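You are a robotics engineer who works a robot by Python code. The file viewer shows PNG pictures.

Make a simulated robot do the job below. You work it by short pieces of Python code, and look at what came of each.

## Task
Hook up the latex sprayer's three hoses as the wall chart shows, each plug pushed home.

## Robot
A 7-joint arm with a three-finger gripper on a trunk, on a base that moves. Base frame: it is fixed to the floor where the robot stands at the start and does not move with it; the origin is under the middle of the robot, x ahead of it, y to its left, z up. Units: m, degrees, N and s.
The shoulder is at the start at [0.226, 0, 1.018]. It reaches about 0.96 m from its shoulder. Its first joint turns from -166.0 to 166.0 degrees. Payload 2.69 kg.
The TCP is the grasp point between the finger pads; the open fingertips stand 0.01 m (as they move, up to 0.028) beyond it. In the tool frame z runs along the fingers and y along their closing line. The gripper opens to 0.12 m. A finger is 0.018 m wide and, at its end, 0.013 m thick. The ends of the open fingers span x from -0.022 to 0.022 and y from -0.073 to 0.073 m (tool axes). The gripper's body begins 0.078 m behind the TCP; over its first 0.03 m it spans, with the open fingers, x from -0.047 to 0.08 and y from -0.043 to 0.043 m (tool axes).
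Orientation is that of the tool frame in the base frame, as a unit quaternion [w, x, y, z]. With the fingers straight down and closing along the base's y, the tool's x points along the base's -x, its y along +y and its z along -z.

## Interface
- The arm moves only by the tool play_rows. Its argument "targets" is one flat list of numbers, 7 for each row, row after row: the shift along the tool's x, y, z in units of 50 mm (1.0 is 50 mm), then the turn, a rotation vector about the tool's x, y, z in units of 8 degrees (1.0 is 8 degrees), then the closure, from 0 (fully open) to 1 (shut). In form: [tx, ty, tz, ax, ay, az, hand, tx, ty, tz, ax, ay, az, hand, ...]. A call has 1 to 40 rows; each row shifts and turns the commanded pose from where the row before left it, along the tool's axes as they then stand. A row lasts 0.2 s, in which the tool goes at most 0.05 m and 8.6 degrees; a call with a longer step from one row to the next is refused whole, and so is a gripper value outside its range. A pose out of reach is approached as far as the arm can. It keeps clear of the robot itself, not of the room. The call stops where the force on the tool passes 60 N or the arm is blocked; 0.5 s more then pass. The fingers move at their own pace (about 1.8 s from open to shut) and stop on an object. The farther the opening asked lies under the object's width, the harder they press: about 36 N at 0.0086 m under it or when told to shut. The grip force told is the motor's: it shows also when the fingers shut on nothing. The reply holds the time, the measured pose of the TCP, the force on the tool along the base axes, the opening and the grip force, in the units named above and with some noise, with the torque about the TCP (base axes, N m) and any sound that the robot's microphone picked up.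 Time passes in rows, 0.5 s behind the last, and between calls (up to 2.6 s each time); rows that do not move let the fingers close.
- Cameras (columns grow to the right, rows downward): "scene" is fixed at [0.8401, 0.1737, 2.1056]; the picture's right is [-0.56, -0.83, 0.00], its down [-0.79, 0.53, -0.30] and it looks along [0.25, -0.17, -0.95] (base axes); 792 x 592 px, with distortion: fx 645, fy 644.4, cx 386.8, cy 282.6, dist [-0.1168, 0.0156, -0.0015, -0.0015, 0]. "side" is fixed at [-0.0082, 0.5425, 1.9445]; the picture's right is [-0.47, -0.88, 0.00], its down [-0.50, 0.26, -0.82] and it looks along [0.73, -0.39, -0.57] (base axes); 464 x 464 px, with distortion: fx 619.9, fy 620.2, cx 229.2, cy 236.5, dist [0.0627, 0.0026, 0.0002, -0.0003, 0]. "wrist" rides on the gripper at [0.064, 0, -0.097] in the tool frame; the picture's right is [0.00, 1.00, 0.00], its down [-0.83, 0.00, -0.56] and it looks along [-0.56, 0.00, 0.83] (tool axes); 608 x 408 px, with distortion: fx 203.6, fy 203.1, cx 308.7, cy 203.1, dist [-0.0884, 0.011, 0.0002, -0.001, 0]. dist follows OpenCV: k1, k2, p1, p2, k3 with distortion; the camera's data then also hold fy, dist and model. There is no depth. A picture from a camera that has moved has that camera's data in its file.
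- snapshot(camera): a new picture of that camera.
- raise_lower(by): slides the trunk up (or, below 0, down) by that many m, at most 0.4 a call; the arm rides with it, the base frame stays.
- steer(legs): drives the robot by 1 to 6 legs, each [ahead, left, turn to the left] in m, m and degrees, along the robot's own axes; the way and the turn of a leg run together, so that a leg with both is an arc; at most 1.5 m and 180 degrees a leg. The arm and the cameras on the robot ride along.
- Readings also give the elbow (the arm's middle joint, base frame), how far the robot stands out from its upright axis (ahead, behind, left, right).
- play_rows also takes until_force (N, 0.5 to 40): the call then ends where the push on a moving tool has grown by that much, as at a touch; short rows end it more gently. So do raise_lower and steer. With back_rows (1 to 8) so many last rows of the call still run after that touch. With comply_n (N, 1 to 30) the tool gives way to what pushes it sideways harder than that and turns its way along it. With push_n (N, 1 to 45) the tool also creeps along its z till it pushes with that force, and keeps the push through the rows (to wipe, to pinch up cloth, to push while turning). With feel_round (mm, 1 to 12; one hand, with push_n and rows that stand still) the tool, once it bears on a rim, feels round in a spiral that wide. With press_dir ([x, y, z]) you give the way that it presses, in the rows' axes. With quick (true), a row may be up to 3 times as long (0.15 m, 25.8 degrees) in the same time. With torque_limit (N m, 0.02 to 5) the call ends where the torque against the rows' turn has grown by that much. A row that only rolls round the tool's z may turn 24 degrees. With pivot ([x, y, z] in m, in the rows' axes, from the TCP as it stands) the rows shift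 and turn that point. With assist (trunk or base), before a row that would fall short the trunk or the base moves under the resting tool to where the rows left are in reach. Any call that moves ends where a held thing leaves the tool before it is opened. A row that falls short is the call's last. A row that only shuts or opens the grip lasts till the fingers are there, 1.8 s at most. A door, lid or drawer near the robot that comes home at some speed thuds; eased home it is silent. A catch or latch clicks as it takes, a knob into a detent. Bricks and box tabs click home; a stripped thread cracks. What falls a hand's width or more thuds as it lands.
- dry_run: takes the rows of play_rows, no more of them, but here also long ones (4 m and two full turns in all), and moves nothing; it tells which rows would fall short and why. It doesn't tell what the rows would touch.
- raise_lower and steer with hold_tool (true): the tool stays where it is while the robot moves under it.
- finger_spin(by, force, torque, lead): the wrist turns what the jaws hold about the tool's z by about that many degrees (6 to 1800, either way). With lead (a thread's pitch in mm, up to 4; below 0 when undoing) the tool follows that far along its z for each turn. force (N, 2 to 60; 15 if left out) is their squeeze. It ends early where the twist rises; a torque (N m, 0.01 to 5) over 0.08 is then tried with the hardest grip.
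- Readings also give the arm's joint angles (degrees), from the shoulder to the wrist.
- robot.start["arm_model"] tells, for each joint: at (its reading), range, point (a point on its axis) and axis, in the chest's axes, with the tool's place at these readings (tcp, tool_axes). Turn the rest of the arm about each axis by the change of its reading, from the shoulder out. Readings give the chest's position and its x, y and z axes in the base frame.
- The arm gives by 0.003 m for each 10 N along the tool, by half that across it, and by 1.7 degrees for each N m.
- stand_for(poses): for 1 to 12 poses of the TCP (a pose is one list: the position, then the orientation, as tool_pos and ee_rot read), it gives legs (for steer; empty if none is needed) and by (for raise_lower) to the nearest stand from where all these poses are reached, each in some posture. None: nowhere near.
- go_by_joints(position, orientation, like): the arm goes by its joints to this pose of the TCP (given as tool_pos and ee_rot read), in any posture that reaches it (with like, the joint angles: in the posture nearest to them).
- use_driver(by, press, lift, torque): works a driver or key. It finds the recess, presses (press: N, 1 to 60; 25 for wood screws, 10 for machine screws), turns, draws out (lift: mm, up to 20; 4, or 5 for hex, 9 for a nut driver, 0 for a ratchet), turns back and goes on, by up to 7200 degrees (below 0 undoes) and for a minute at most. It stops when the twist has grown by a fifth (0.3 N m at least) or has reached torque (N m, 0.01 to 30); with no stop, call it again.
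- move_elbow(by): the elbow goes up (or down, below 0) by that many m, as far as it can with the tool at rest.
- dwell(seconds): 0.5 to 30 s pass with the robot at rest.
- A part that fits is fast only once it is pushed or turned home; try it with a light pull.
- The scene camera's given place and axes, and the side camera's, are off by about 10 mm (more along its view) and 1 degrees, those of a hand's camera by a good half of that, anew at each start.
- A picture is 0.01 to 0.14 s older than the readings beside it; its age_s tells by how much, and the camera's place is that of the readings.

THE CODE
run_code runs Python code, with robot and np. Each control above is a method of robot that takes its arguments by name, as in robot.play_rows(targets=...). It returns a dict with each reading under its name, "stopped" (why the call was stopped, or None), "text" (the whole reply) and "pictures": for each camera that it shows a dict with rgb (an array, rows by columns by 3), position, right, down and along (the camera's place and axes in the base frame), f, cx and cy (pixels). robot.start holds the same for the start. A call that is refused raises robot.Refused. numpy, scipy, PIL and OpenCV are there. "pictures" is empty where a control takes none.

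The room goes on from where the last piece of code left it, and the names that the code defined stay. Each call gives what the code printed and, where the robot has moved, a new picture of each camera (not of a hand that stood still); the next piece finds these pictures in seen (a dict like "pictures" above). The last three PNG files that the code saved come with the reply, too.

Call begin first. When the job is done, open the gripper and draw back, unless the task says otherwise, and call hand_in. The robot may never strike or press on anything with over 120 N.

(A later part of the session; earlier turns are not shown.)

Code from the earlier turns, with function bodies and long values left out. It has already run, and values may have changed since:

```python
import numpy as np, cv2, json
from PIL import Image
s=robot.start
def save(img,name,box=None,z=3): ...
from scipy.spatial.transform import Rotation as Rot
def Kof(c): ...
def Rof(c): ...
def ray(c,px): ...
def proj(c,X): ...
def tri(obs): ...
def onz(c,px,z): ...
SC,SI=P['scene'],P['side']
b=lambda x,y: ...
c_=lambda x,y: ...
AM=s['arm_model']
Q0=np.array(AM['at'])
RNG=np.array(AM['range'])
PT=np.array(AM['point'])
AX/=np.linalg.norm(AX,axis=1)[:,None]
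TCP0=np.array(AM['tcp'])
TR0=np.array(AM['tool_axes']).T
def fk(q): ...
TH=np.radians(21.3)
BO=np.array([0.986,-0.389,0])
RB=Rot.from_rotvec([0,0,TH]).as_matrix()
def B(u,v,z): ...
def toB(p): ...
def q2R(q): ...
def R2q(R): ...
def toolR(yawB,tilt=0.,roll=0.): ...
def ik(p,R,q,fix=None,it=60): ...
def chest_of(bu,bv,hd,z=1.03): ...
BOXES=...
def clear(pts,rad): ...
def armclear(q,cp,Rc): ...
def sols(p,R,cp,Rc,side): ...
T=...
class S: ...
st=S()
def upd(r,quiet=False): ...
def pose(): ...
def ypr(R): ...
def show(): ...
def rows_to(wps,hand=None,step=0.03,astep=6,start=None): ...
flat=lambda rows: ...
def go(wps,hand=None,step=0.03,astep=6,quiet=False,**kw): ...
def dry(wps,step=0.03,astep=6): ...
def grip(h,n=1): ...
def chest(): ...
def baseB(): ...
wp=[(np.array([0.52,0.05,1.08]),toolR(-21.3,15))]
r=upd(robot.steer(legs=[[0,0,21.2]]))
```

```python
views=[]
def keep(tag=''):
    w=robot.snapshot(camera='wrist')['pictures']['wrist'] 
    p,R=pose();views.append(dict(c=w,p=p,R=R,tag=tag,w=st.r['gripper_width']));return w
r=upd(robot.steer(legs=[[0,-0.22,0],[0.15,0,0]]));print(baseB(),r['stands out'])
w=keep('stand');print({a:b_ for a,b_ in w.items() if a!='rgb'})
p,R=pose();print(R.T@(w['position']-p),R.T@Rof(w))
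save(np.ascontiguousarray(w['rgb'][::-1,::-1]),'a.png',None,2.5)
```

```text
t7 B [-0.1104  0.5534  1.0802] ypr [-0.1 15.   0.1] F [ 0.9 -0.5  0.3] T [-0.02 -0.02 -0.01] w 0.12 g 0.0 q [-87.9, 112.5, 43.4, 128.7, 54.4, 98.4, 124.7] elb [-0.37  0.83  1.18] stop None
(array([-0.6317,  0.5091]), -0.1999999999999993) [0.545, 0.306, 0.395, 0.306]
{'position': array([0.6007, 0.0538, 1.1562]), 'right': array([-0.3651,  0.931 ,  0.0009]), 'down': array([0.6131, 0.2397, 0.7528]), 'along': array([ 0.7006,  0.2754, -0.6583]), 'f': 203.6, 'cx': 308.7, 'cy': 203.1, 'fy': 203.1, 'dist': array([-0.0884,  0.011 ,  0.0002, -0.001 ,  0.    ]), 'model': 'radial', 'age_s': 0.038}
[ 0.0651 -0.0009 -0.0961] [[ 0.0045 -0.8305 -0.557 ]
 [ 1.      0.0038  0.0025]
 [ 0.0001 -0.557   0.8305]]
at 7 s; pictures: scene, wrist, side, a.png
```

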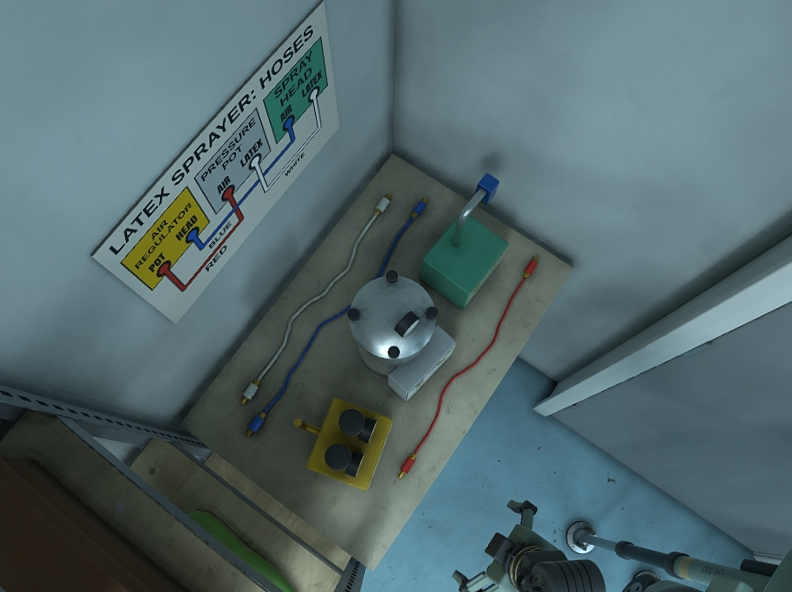

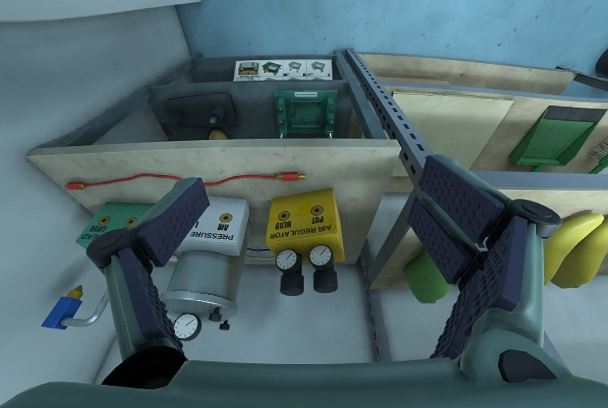

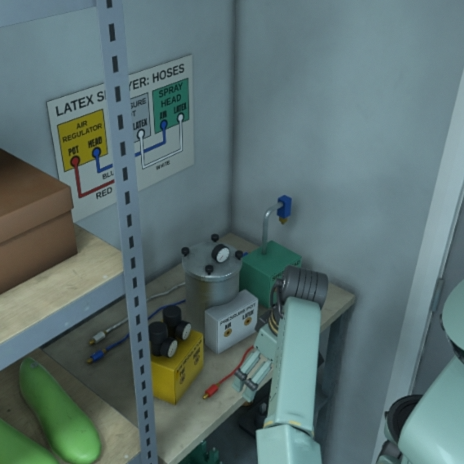

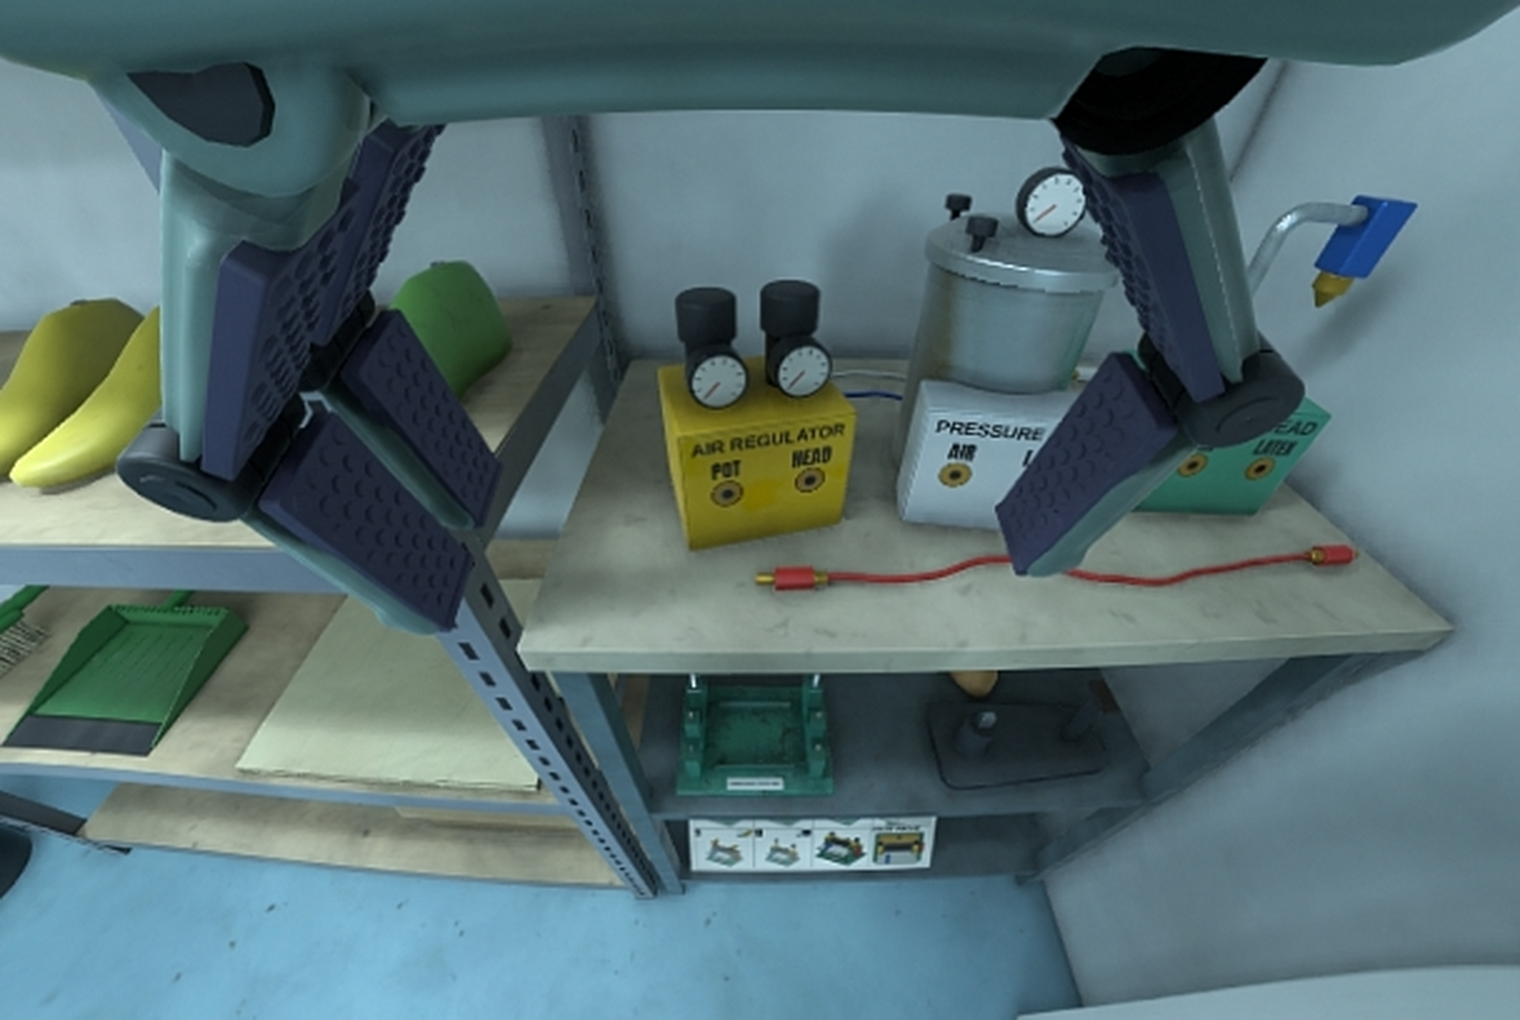

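```python
def flip(w): return np.ascontiguousarray(w['rgb'][::-1,::-1])
def look(u,v,z,yaw,tilt,roll=0,tag='',**kw):
    r=go([(B(u,v,z),toolR(yaw,tilt,roll))],**kw)
    upd(robot.dwell(seconds=0.5),True)
    return keep(tag)
def sheet(ims,name,cols=2,z=1.5):
    while len(ims)%cols: ims=ims+[np.zeros_like(ims[0])]
    save(np.vstack([np.hstack(ims[i:i+cols]) for i in range(0,len(ims),cols)]),name,None,z)
ims=[]
for a in [(-0.02,0.55,1.0,15,20),(0.02,0.53,0.94,15,25),(-0.01,0.50,0.97,45,20),(-0.01,0.56,0.97,-15,20)]:
    ims.append(flip(look(*a)))
sheet(ims,'a.png')
```

```text
t9 B [-0.0193  0.5472  1.0006] ypr [15.1 19.9  0. ] F [ 0.4 -0.5 -0.4] T [ 0.01 -0.01 -0.01] w 0.12 g 0.0 q [-76.3, 110.2, 61.7, 129.6, 75.7, 91.9, 105.7] elb [-0.3   0.82  1.16] stop None
   > joints allow a turn about the tool's z of: [70.0, -50.0]
t10 B [0.0195 0.5304 0.9372] ypr [15.1 24.6  0.2] F [-0.1 -0.5  1.1] T [ 0.    0.   -0.03] w 0.12 g 0.0 q [-71.0, 108.7, 73.5, 132.2, 89.6, 84.8, 99.7] elb [-0.26  0.81  1.14] stop None
   > joints allow a turn about the tool's z of: [70.0, -270.0]
t12 B [-0.0082  0.5022  0.9713] ypr [44.7 19.7 -0.5] F [-0.3  1.1  0. ] T [-0.   -0.01 -0.01] w 0.12 g 0.1 q [-61.3, 114.4, 70.8, 126.6, 77.7, 97.5, 66.7] elb [-0.22  0.77  1.18] stop None
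   > joints allow a turn about the tool's z of: [100.0, -240.0]
t15 B [-0.0127  0.5589  0.9711] ypr [-14.9  20.1  -0.2] F [-0.1  0.4  0.3] T [-0.01 -0.03 -0.02] w 0.12 g 0.1 q [-77.6, 94.7, 61.1, 130.1, 80.3, 93.3, 139.7] elb [-0.3   0.85  1.06] stop None
   > joints allow a turn about the tool's z of: [30.0, -200.0]
at 16 s; pictures: scene, wrist, side, a.png
```

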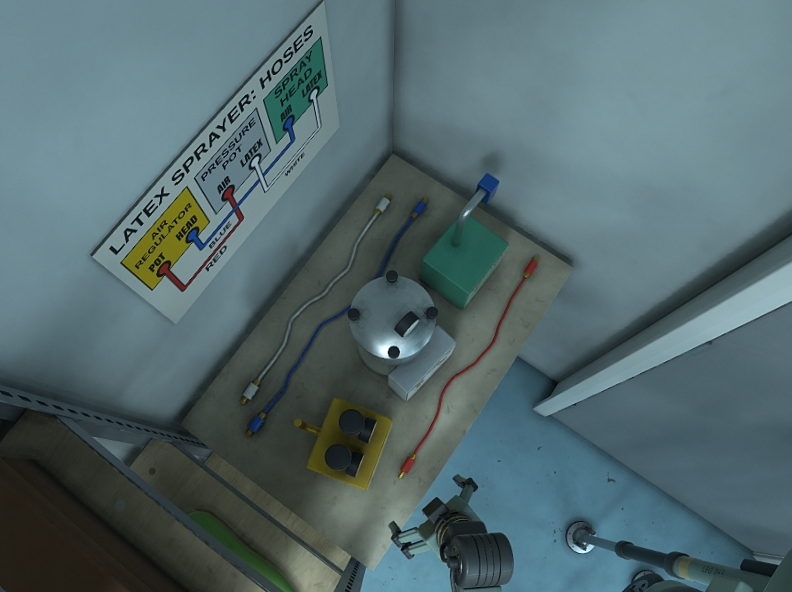

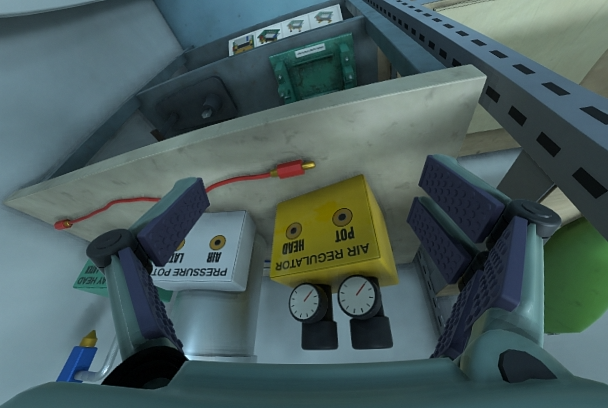

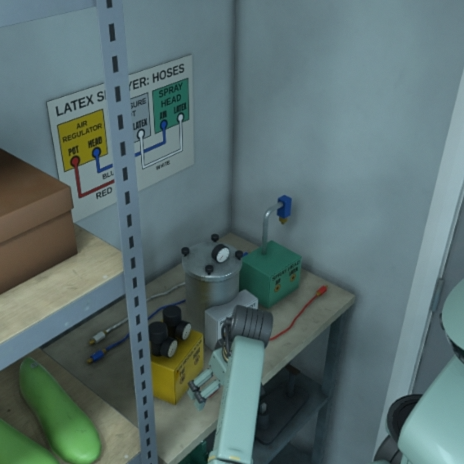

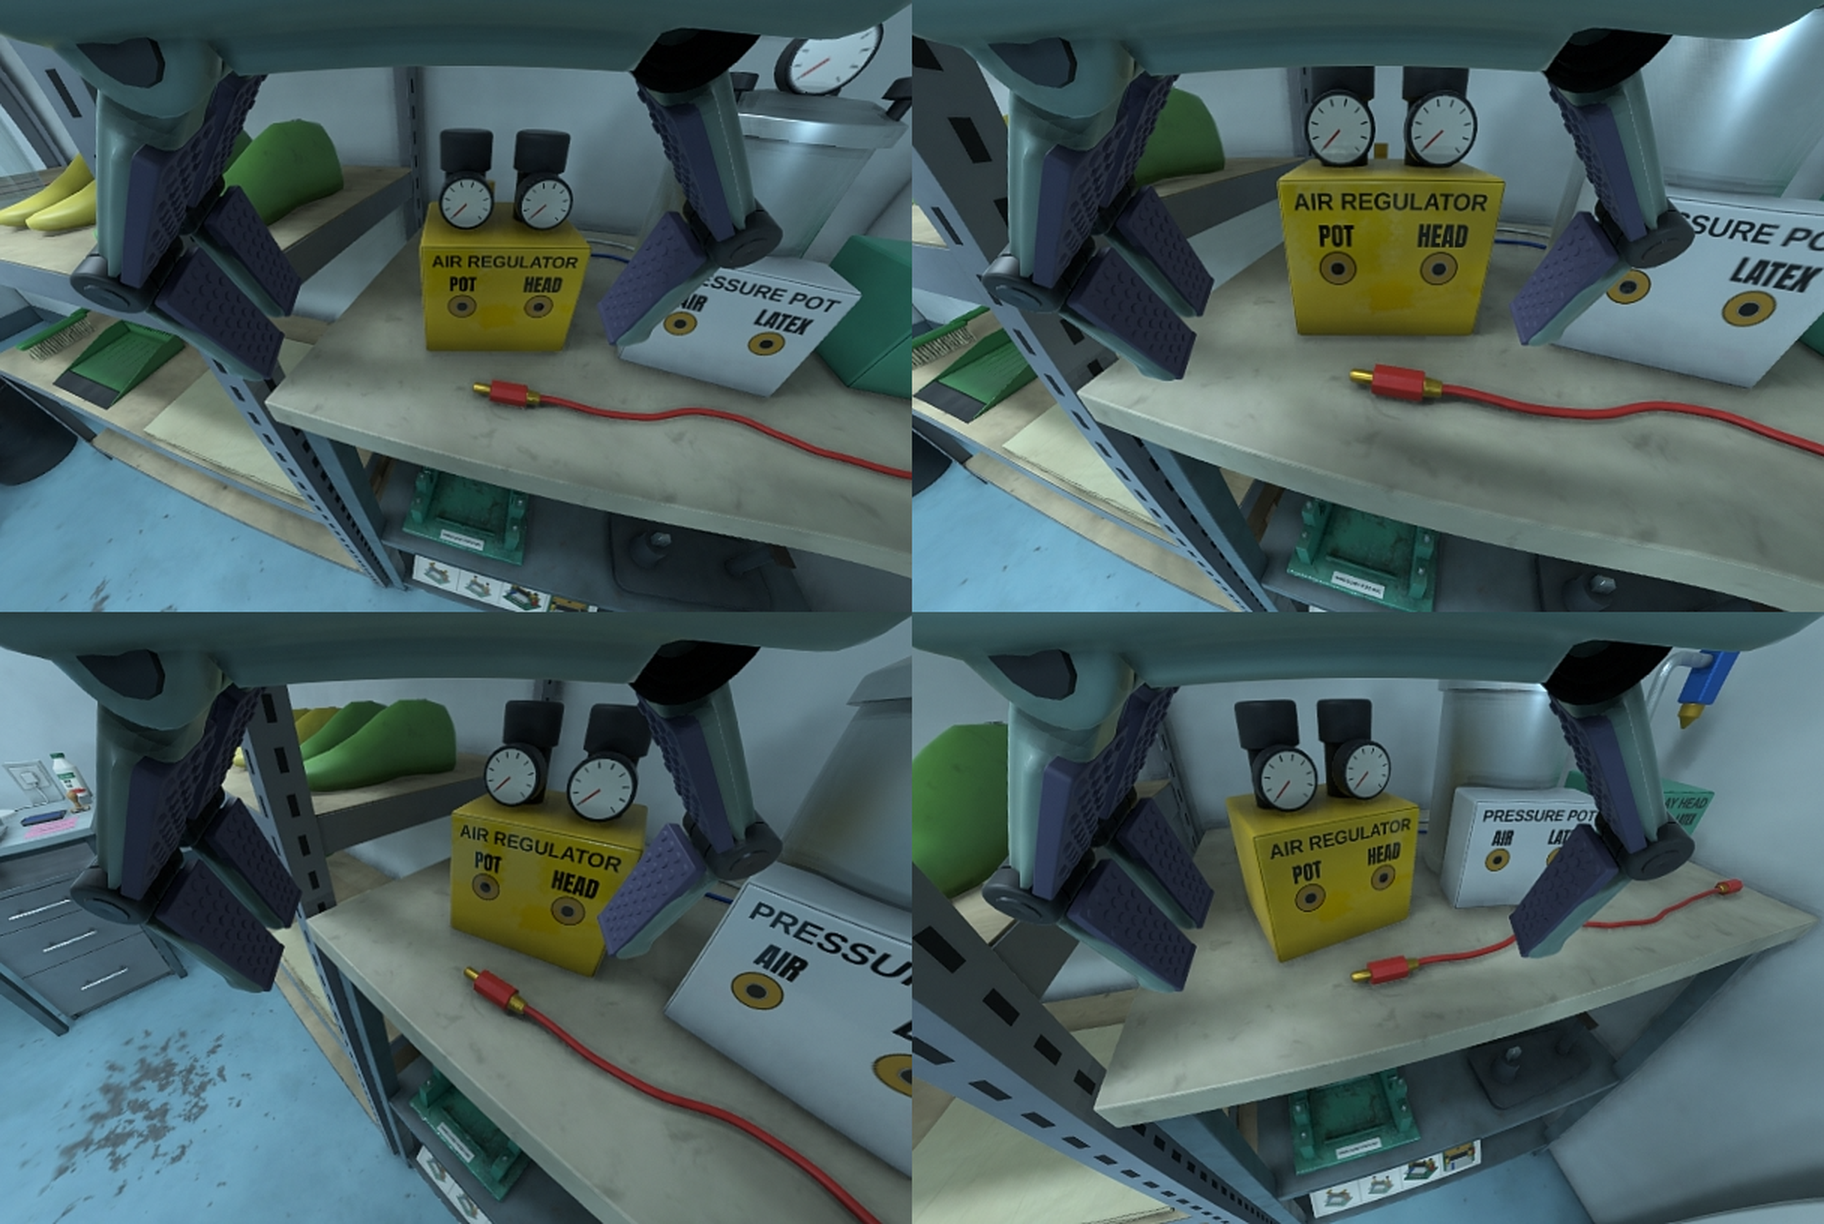

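```python
ims=[]
for a in [(-0.01,0.44,0.97,-30,30,0),(0.02,0.37,0.94,-9,25,0),(0.01,0.34,1.0,20,0,0),(0.02,0.30,0.96,-9,15,15),(0.04,0.20,0.95,-5,25,0),(0.03,0.24,1.0,-25,10,-10)]:
    ims.append(flip(look(*a)))
    if st.log[-2]['stopped']: break
sheet(ims,'a.png')
```

```text
t17 B [-0.0119  0.4392  0.9707] ypr [-30.2  29.7   0.5] F [ 0.8 -0.1  0.7] T [ 0.02  0.05 -0.01] w 0.12 g 0.1 q [-66.2, 94.5, 61.4, 136.8, 86.4, 84.4, 136.8] elb [-0.23  0.82  1.07] stop None
   > joints allow a turn about the tool's z of: [30.0, -310.0]
t19 B [0.0205 0.3684 0.9383] ypr [-9.  25.1  0.3] F [ 0.7 -0.6  0.7] T [-0.02 -0.02  0.  ] w 0.12 g 0.0 q [-47.4, 103.4, 73.4, 129.2, 93.4, 87.8, 104.7] elb [-0.14  0.74  1.11] stop None
   > joints allow a turn about the tool's z of: [60.0, -280.0]
t21 B [0.0111 0.3423 0.9995] ypr [20.3 -0.3 -0. ] F [ 0.6 -0.3 -0.3] T [ 0.01  0.03 -0.01] w 0.12 g 0.1 q [-35.3, 109.3, 72.1, 104.4, 66.1, 101.5, 84.7] elb [-0.11  0.67  1.15] stop None
   > joints allow a turn about the tool's z of: [90.0, -260.0]
t23 B [0.0201 0.2999 0.9613] ypr [-8.8 15.3 15.4] F [-1.   0.5 -0.1] T [-0.    0.02 -0.01] w 0.12 g 0.1 q [-24.5, 113.0, 80.9, 111.1, 83.5, 101.7, 104.1] elb [-0.09  0.61  1.17] stop None
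   > joints allow a turn about the tool's z of: [60.0, -270.0]
t25 B [0.0396 0.1986 0.9503] ypr [-5.1 25.  -0.3] F [-0.6  0.6 -0.6] T [ 0.04 -0.03 -0.03] w 0.12 g 0.1 q [-16.9, 109.6, 82.5, 108.4, 93.9, 89.5, 92.0] elb [-0.07  0.57  1.15] stop None
   > joints allow a turn about the tool's z of: [80.0, -270.0]
t27 B [0.0281 0.2431 1.0005] ypr [-25.3  10.1 -10. ] F [-0.2 -0.   0.2] T [ 0.02 -0.03 -0.03] w 0.12 g 0.1 q [-26.3, 103.1, 69.6, 101.8, 75.0, 92.7, 124.1] elb [-0.08  0.63  1.12] stop None
   > joints allow a turn about the tool's z of: [50.0, -300.0]
at 27 s; pictures: scene, wrist, side, a.png
```

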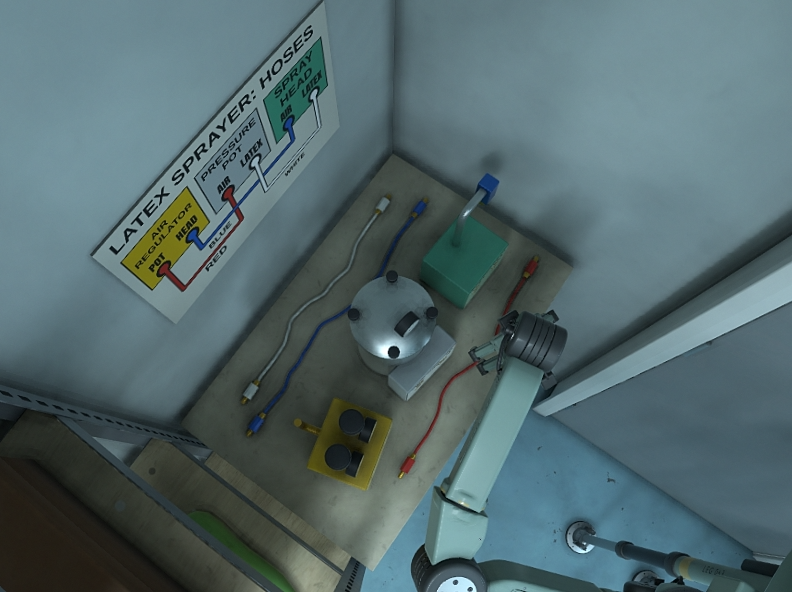

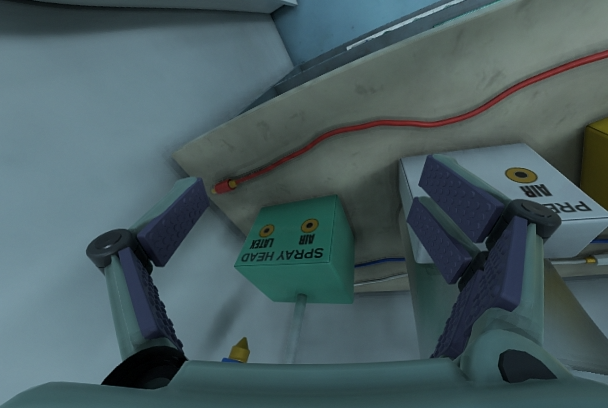

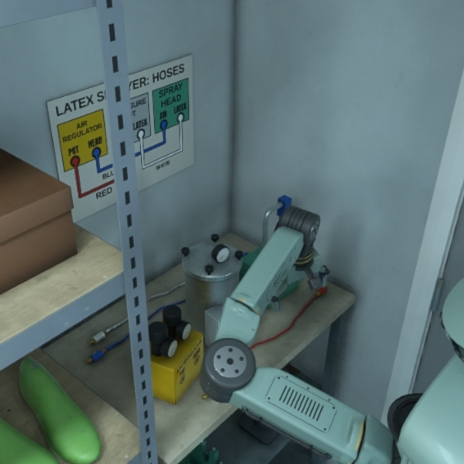

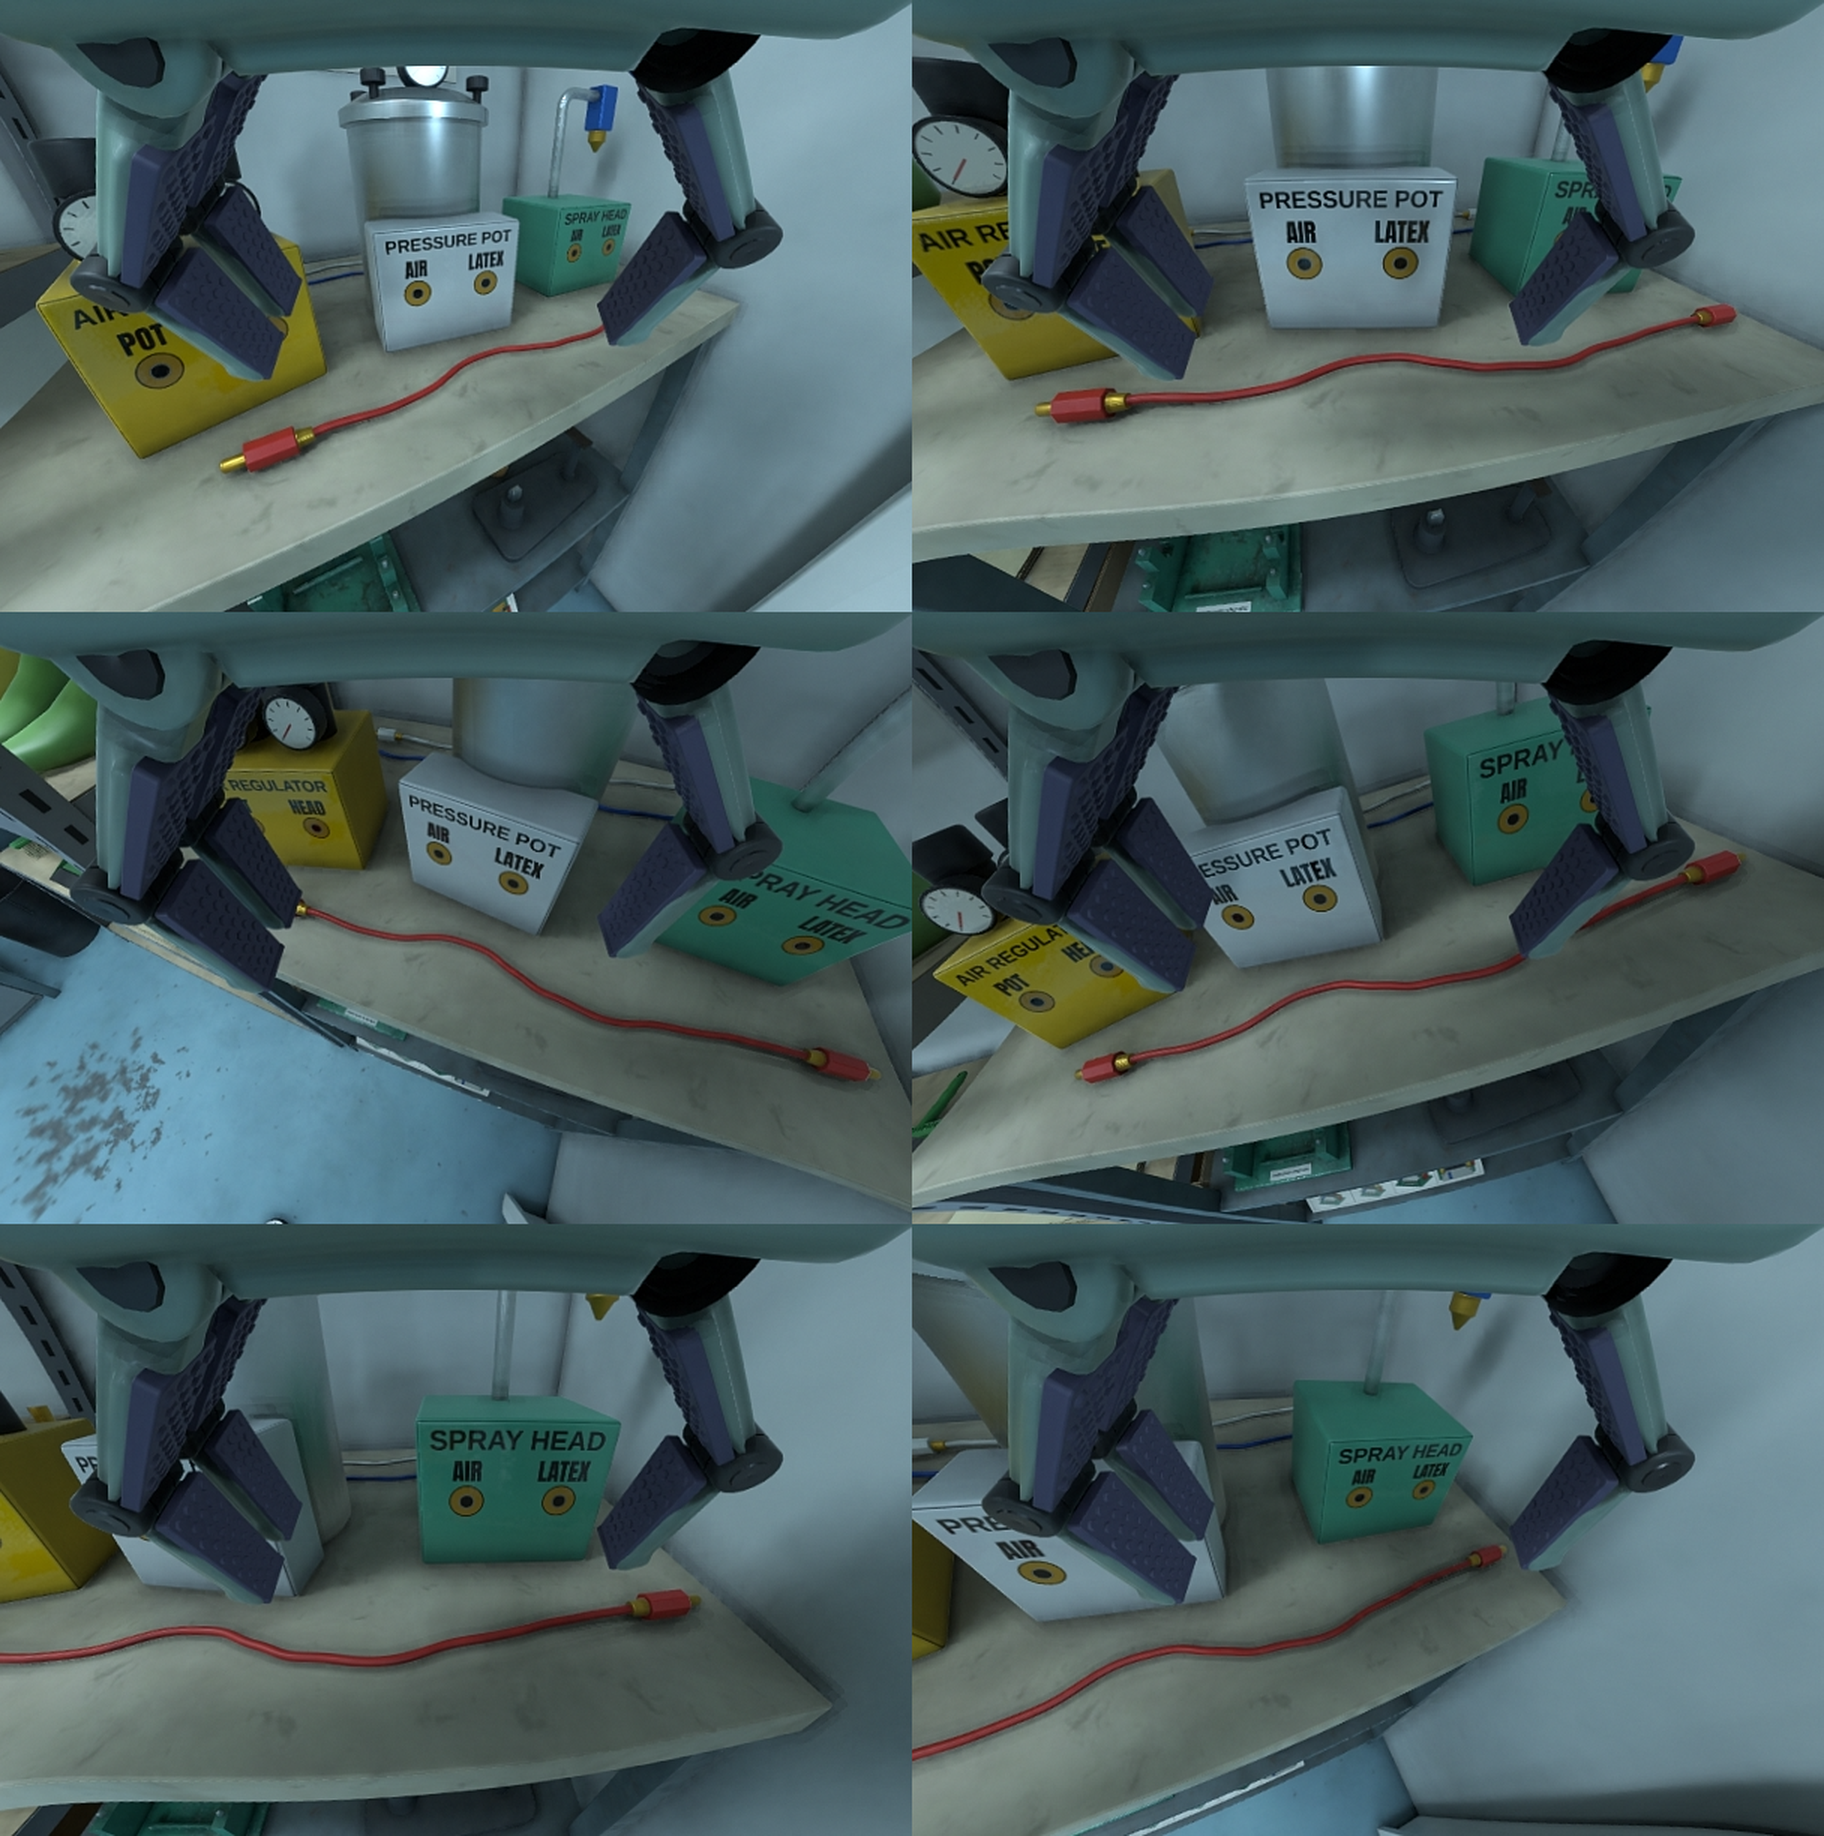

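```python
from scipy.optimize import least_squares
def unsheet(X,Y):
    xf=(X+0.5)/1.5-0.5;yf=(Y+0.5)/1.5-0.5
    return 607-xf%608,407-yf%408
def hole(img,px,rad=4.5):
    g=img[...,0].astype(np.float32);z=8
    x,y=px
    for it in range(3):
        n=int(rad*z*1.6)
        gx,gy=np.meshgrid(np.arange(-n,n+1)/z+x,np.arange(-n,n+1)/z+y)
        pa=cv2.remap(g,gx.astype(np.float32),gy.astype(np.float32),cv2.INTER_CUBIC)
        rr=np.hypot(gx-x,gy-y);lo=pa[rr<1.5].min();hi=np.percentile(pa[rr<rad*1.3],80)
        m=(pa<(lo+hi)/2).astype(np.uint8);nl,lab=cv2.connectedComponents(m)
        cy_,cx_=np.unravel_index(np.argmin(np.where(rr<2,pa,999)),pa.shape)
        k=lab==lab[cy_,cx_];x,y=gx[k].mean(),gy[k].mean()
    return (x,y),np.sqrt(k.sum()/np.pi)/z
raw={1:{1:(461,306),2:(538,306),3:(680,323),4:(766,343)},2:{1:(1337,268),2:(1438,268),4:(1749,309)},3:{1:(485,886),2:(568,910),3:(757,990)},4:{1:(1310,898),2:(1383,877),3:(1497,860)},
5:{1:(159,371),3:(417,293),4:(485,283),5:(574,252),6:(608,247)},6:{3:(1304,264),4:(1400,263)},7:{2:(316,827),3:(439,853),4:(513,883),5:(717,916),6:(802,945)},8:{1:(1036,1001),3:(1237,917),4:(1319,898),5:(1513,819)},9:{5:(466,1501),6:(558,1501)},10:{3:(1041,1573),5:(1359,1497),6:(1423,1490)}}
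OBS=[]
for vi,d in raw.items():
    for k,XY in d.items():
        p0=unsheet(*XY);p1,rr=hole(views[vi]['c']['rgb'],p0,5)
        if np.hypot(p1[0]-p0[0],p1[1]-p0[1])>1.2: print('moved',vi,k,p0,p1,rr);p1=p0
        OBS.append((vi,k,p1,rr))
CAL=np.zeros(6)
def cc(c,cal=None):
    cal=CAL if cal is None else cal
    R=Rof(c);U,_,Vt=np.linalg.svd(R);R=U@Vt;R2=R@Rot.from_rotvec(cal[3:]).as_matrix()
    d=dict(c);d['position']=np.array(c['position'])+R@cal[:3];d['right'],d['down'],d['along']=R2.T;return d
X0=np.array([tri([(views[vi]['c'],p) for vi,k,p,_ in OBS if k==j])[0] for j in range(1,7)])
def res(x):
    X=x[6:].reshape(-1,3)
    return np.r_[np.concatenate([proj(cc(views[vi]['c'],x[:6]),X[k-1])[0]-p for vi,k,p,_ in OBS]),x[:3]/0.006*0.3,x[3:6]/0.01*0.3]
print('before',res(np.r_[np.zeros(6),X0.ravel()]).std())
so=least_squares(res,np.r_[np.zeros(6),X0.ravel()]);print('after',so.fun.std(),np.abs(so.fun).max())
CAL=so.x[:6];SK=so.x[6:].reshape(-1,3);print(CAL[:3],np.degrees(CAL[3:]));print(toB(SK))
sd=np.sqrt(np.diag(np.linalg.inv(so.jac.T@so.jac)))*so.fun.std();print(sd)
for i in (0,2,4):
    d=toB(SK[i])-toB(SK[i+1]);print(np.linalg.norm(d),np.degrees(np.arctan2(-d[0],d[1])))
for vi,k,p,rr in OBS:
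    if vi in(2,6,9): print(vi,k,rr*((SK[k-1]-views[vi]['c']['position'])@views[vi]['c']['along'])/203)
```

```text
before 1.999744433226835
after 0.3943016769592503 0.8618125956129745
[-0.0002  0.0039  0.0078] [0.2105 0.1079 0.2822]
[[0.0972 0.5678 0.9169]
 [0.1141 0.5061 0.9163]
 [0.1204 0.3923 0.9167]
 [0.1107 0.329  0.9166]
 [0.1355 0.1775 0.9158]
 [0.132  0.113  0.9151]]
[0.0004 0.0008 0.0004 0.0019 0.0014 0.0009 0.0005 0.0005 0.0007 0.0006 0.0005 0.0007 0.0004 0.0004 0.0007 0.0005 0.0004 0.0007 0.0008 0.0005 0.0008
 0.0011 0.0006 0.0008]
0.06397584249665852 15.30953319714948
0.06406597611956134 -8.715513334630957
0.06458005057513788 -3.1804659601756597
2 1 0.004238763169986576
2 2 0.004304152607416229
2 4 0.004184207296993763
6 3 0.0043911754162979585
6 4 0.004352452975173451
9 5 0.004339569121339365
9 6 0.004166114803876355
at 27 s; pictures: none, as the robot has not moved
```

```python
SB=toB(SK);SYAW=[15.3,15.3,-8.7,-8.7,-3.8,-3.8]
r=go([(B(0.0,0.36,1.0),toolR(0,10)),(B(0.02,0.50,1.0),toolR(60,10))],hand=0.55)
w1=look(0.035,0.52,0.96,85,10)
w2=look(0.04,0.52,0.915,90,10)
save(flip(w1),'a.png',None,2.5);save(flip(w2),'b.png',None,2.5)
```

```text
t31 B [0.0203 0.4989 0.9981] ypr [60.5 10.  -0. ] F [-0.2 -1.3 -0.3] T [-0.01 -0.03  0.03] w 0.0537 g 0.2 q [-57.0, 113.9, 72.1, 112.3, 69.7, 101.2, 59.9] elb [-0.2   0.76  1.18] stop None
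   > joints allow a turn about the tool's z of: [110.0, -230.0]
t32 B [0.0358 0.5193 0.9616] ypr [84.8  9.9  0.2] F [ 0.6 -0.2 -0.1] T [-0.03  0.01  0.01] w 0.0537 g 0.2 q [-56.5, 114.1, 79.8, 109.5, 70.1, 98.7, 40.1] elb [-0.19  0.76  1.17] stop None
   > joints allow a turn about the tool's z of: [130.0, -210.0]
t34 B [0.0417 0.5198 0.9136] ypr [89.7 10.3 -0. ] F [ 0.2 -0.7  0.7] T [0.02 0.02 0.02] w 0.0537 g 0.0 q [-55.3, 111.7, 85.3, 111.2, 73.9, 94.9, 33.9] elb [-0.19  0.76  1.15] stop None
   > joints allow a turn about the tool's z of: [140.0, -210.0]
at 34 s; pictures: scene, wrist, side, a.png, b.png
```

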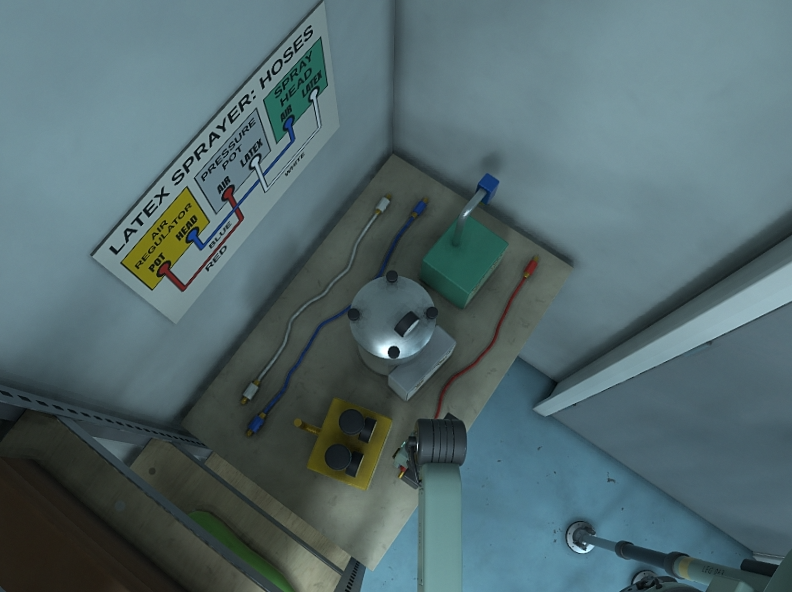

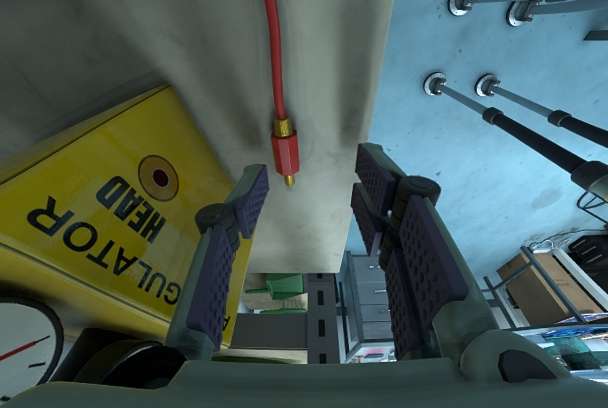

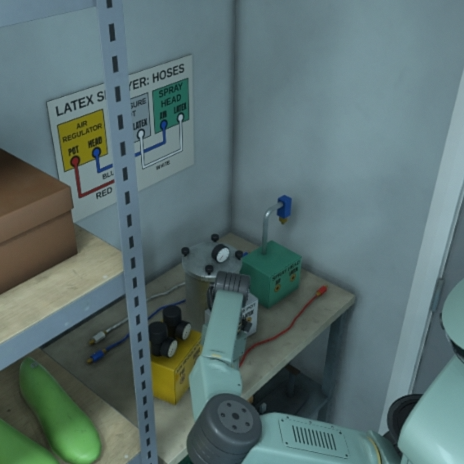

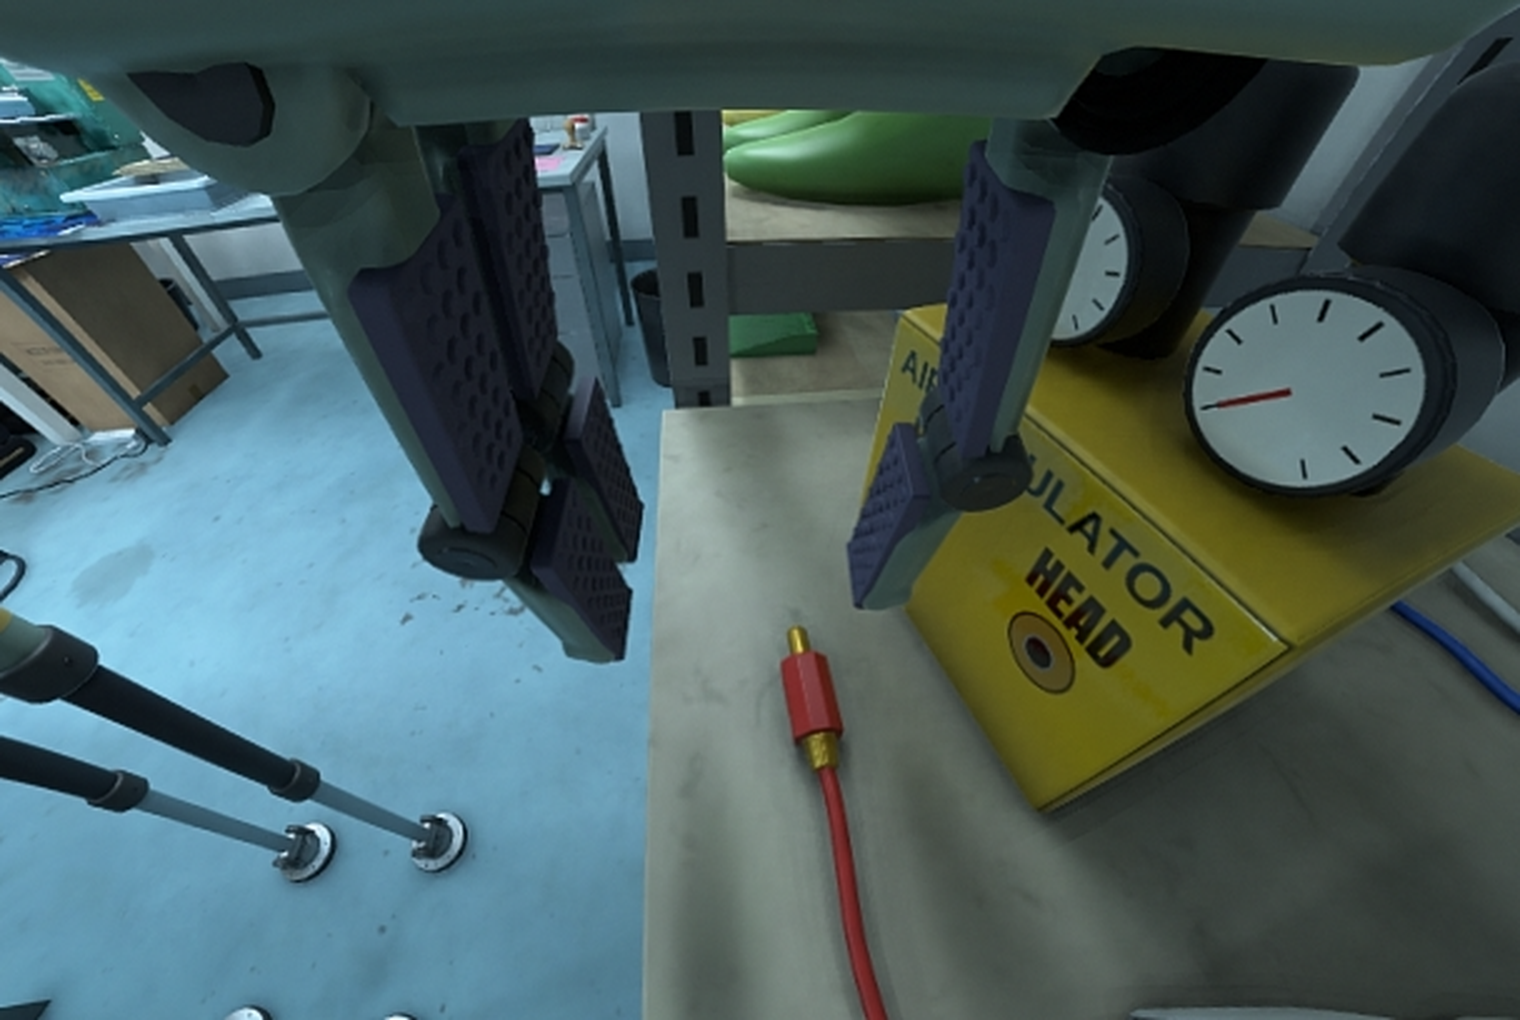

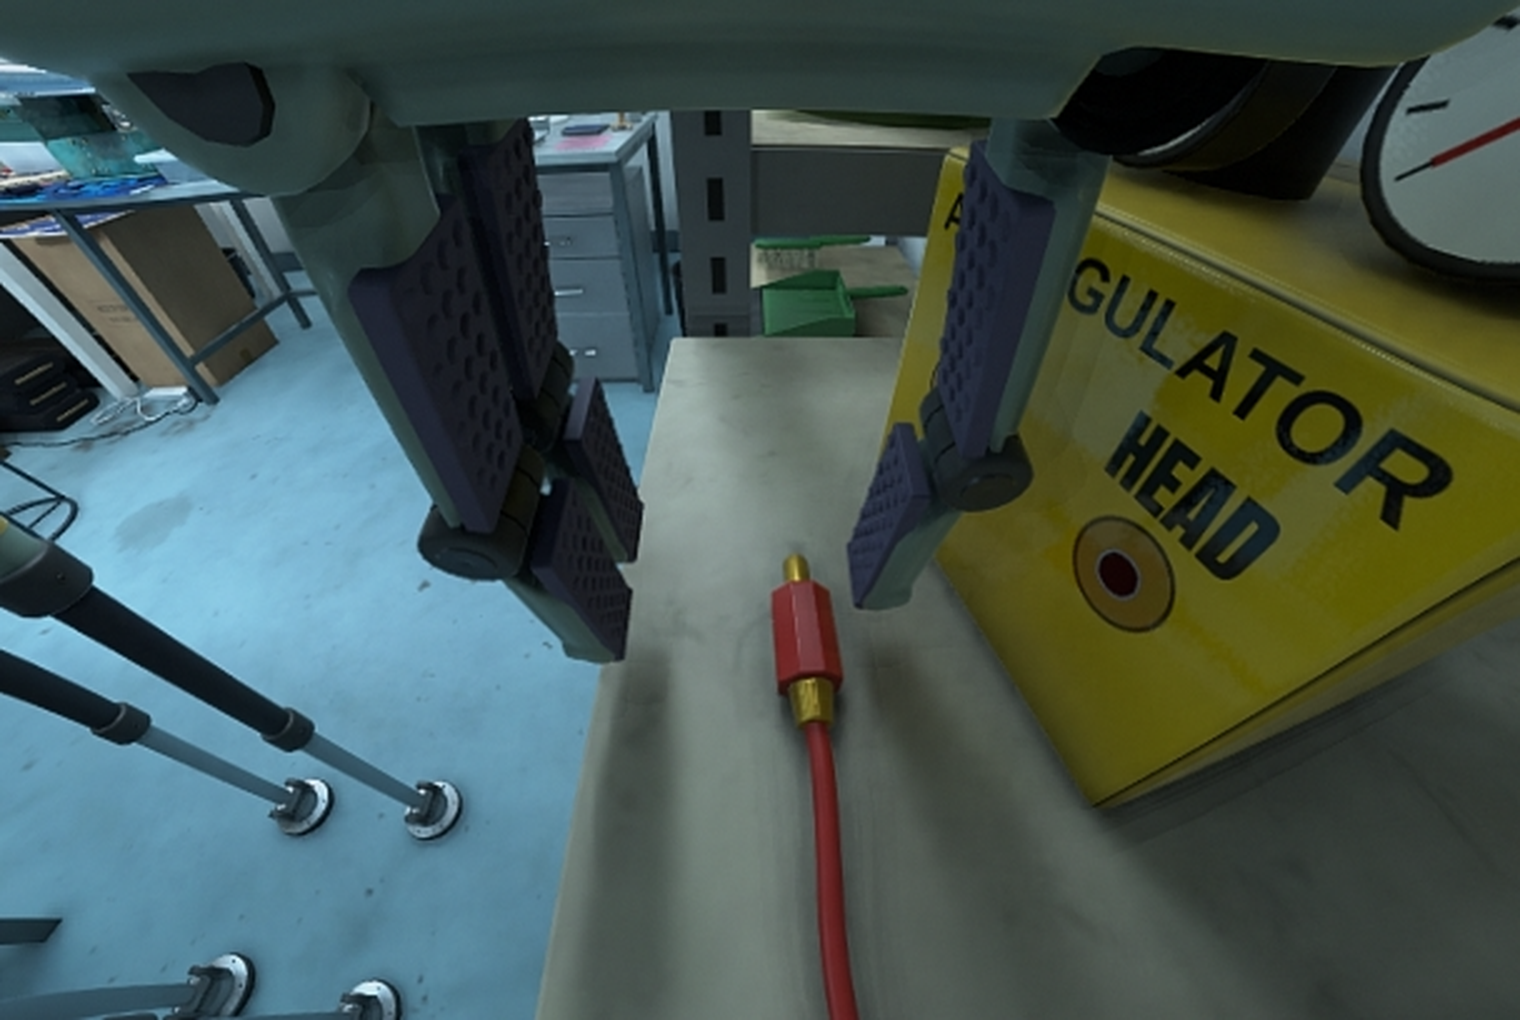

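```python
from PIL import ImageDraw
def crop(c,X,half=40,z=8,cal=True,lines=None,fl=True):
    c2=cc(c) if cal else c
    px=proj(c2,X)[0];x0,y0=int(px[0])-half,int(px[1])-half
    im=Image.fromarray(c['rgb']).crop((x0,y0,x0+2*half,y0+2*half)).resize((2*half*z,2*half*z),Image.BICUBIC)
    d=ImageDraw.Draw(im)
    for L in (lines or []):
        q=(proj(c2,L)-[x0,y0]+0.5)*z-0.5;d.line([tuple(a) for a in q],fill=(0,255,255),width=1)
    a=np.array(im)
    if fl: a=np.ascontiguousarray(a[::-1,::-1])
    inv=(lambda X_,Y_:(x0+(2*half*z-1-X_+0.5)/z-0.5,y0+(2*half*z-1-Y_+0.5)/z-0.5)) if fl else (lambda X_,Y_:(x0+(X_+0.5)/z-0.5,y0+(Y_+0.5)/z-0.5))
    return a,inv
Xp=B(0.057,0.524,0.862);ids=[2,5,3,4,11,12]
cr=[crop(views[i]['c'],Xp,40,7) for i in ids]
sheet([a for a,_ in cr],'a.png',3,1)
```

```text
at 34 s; pictures: a.png
```

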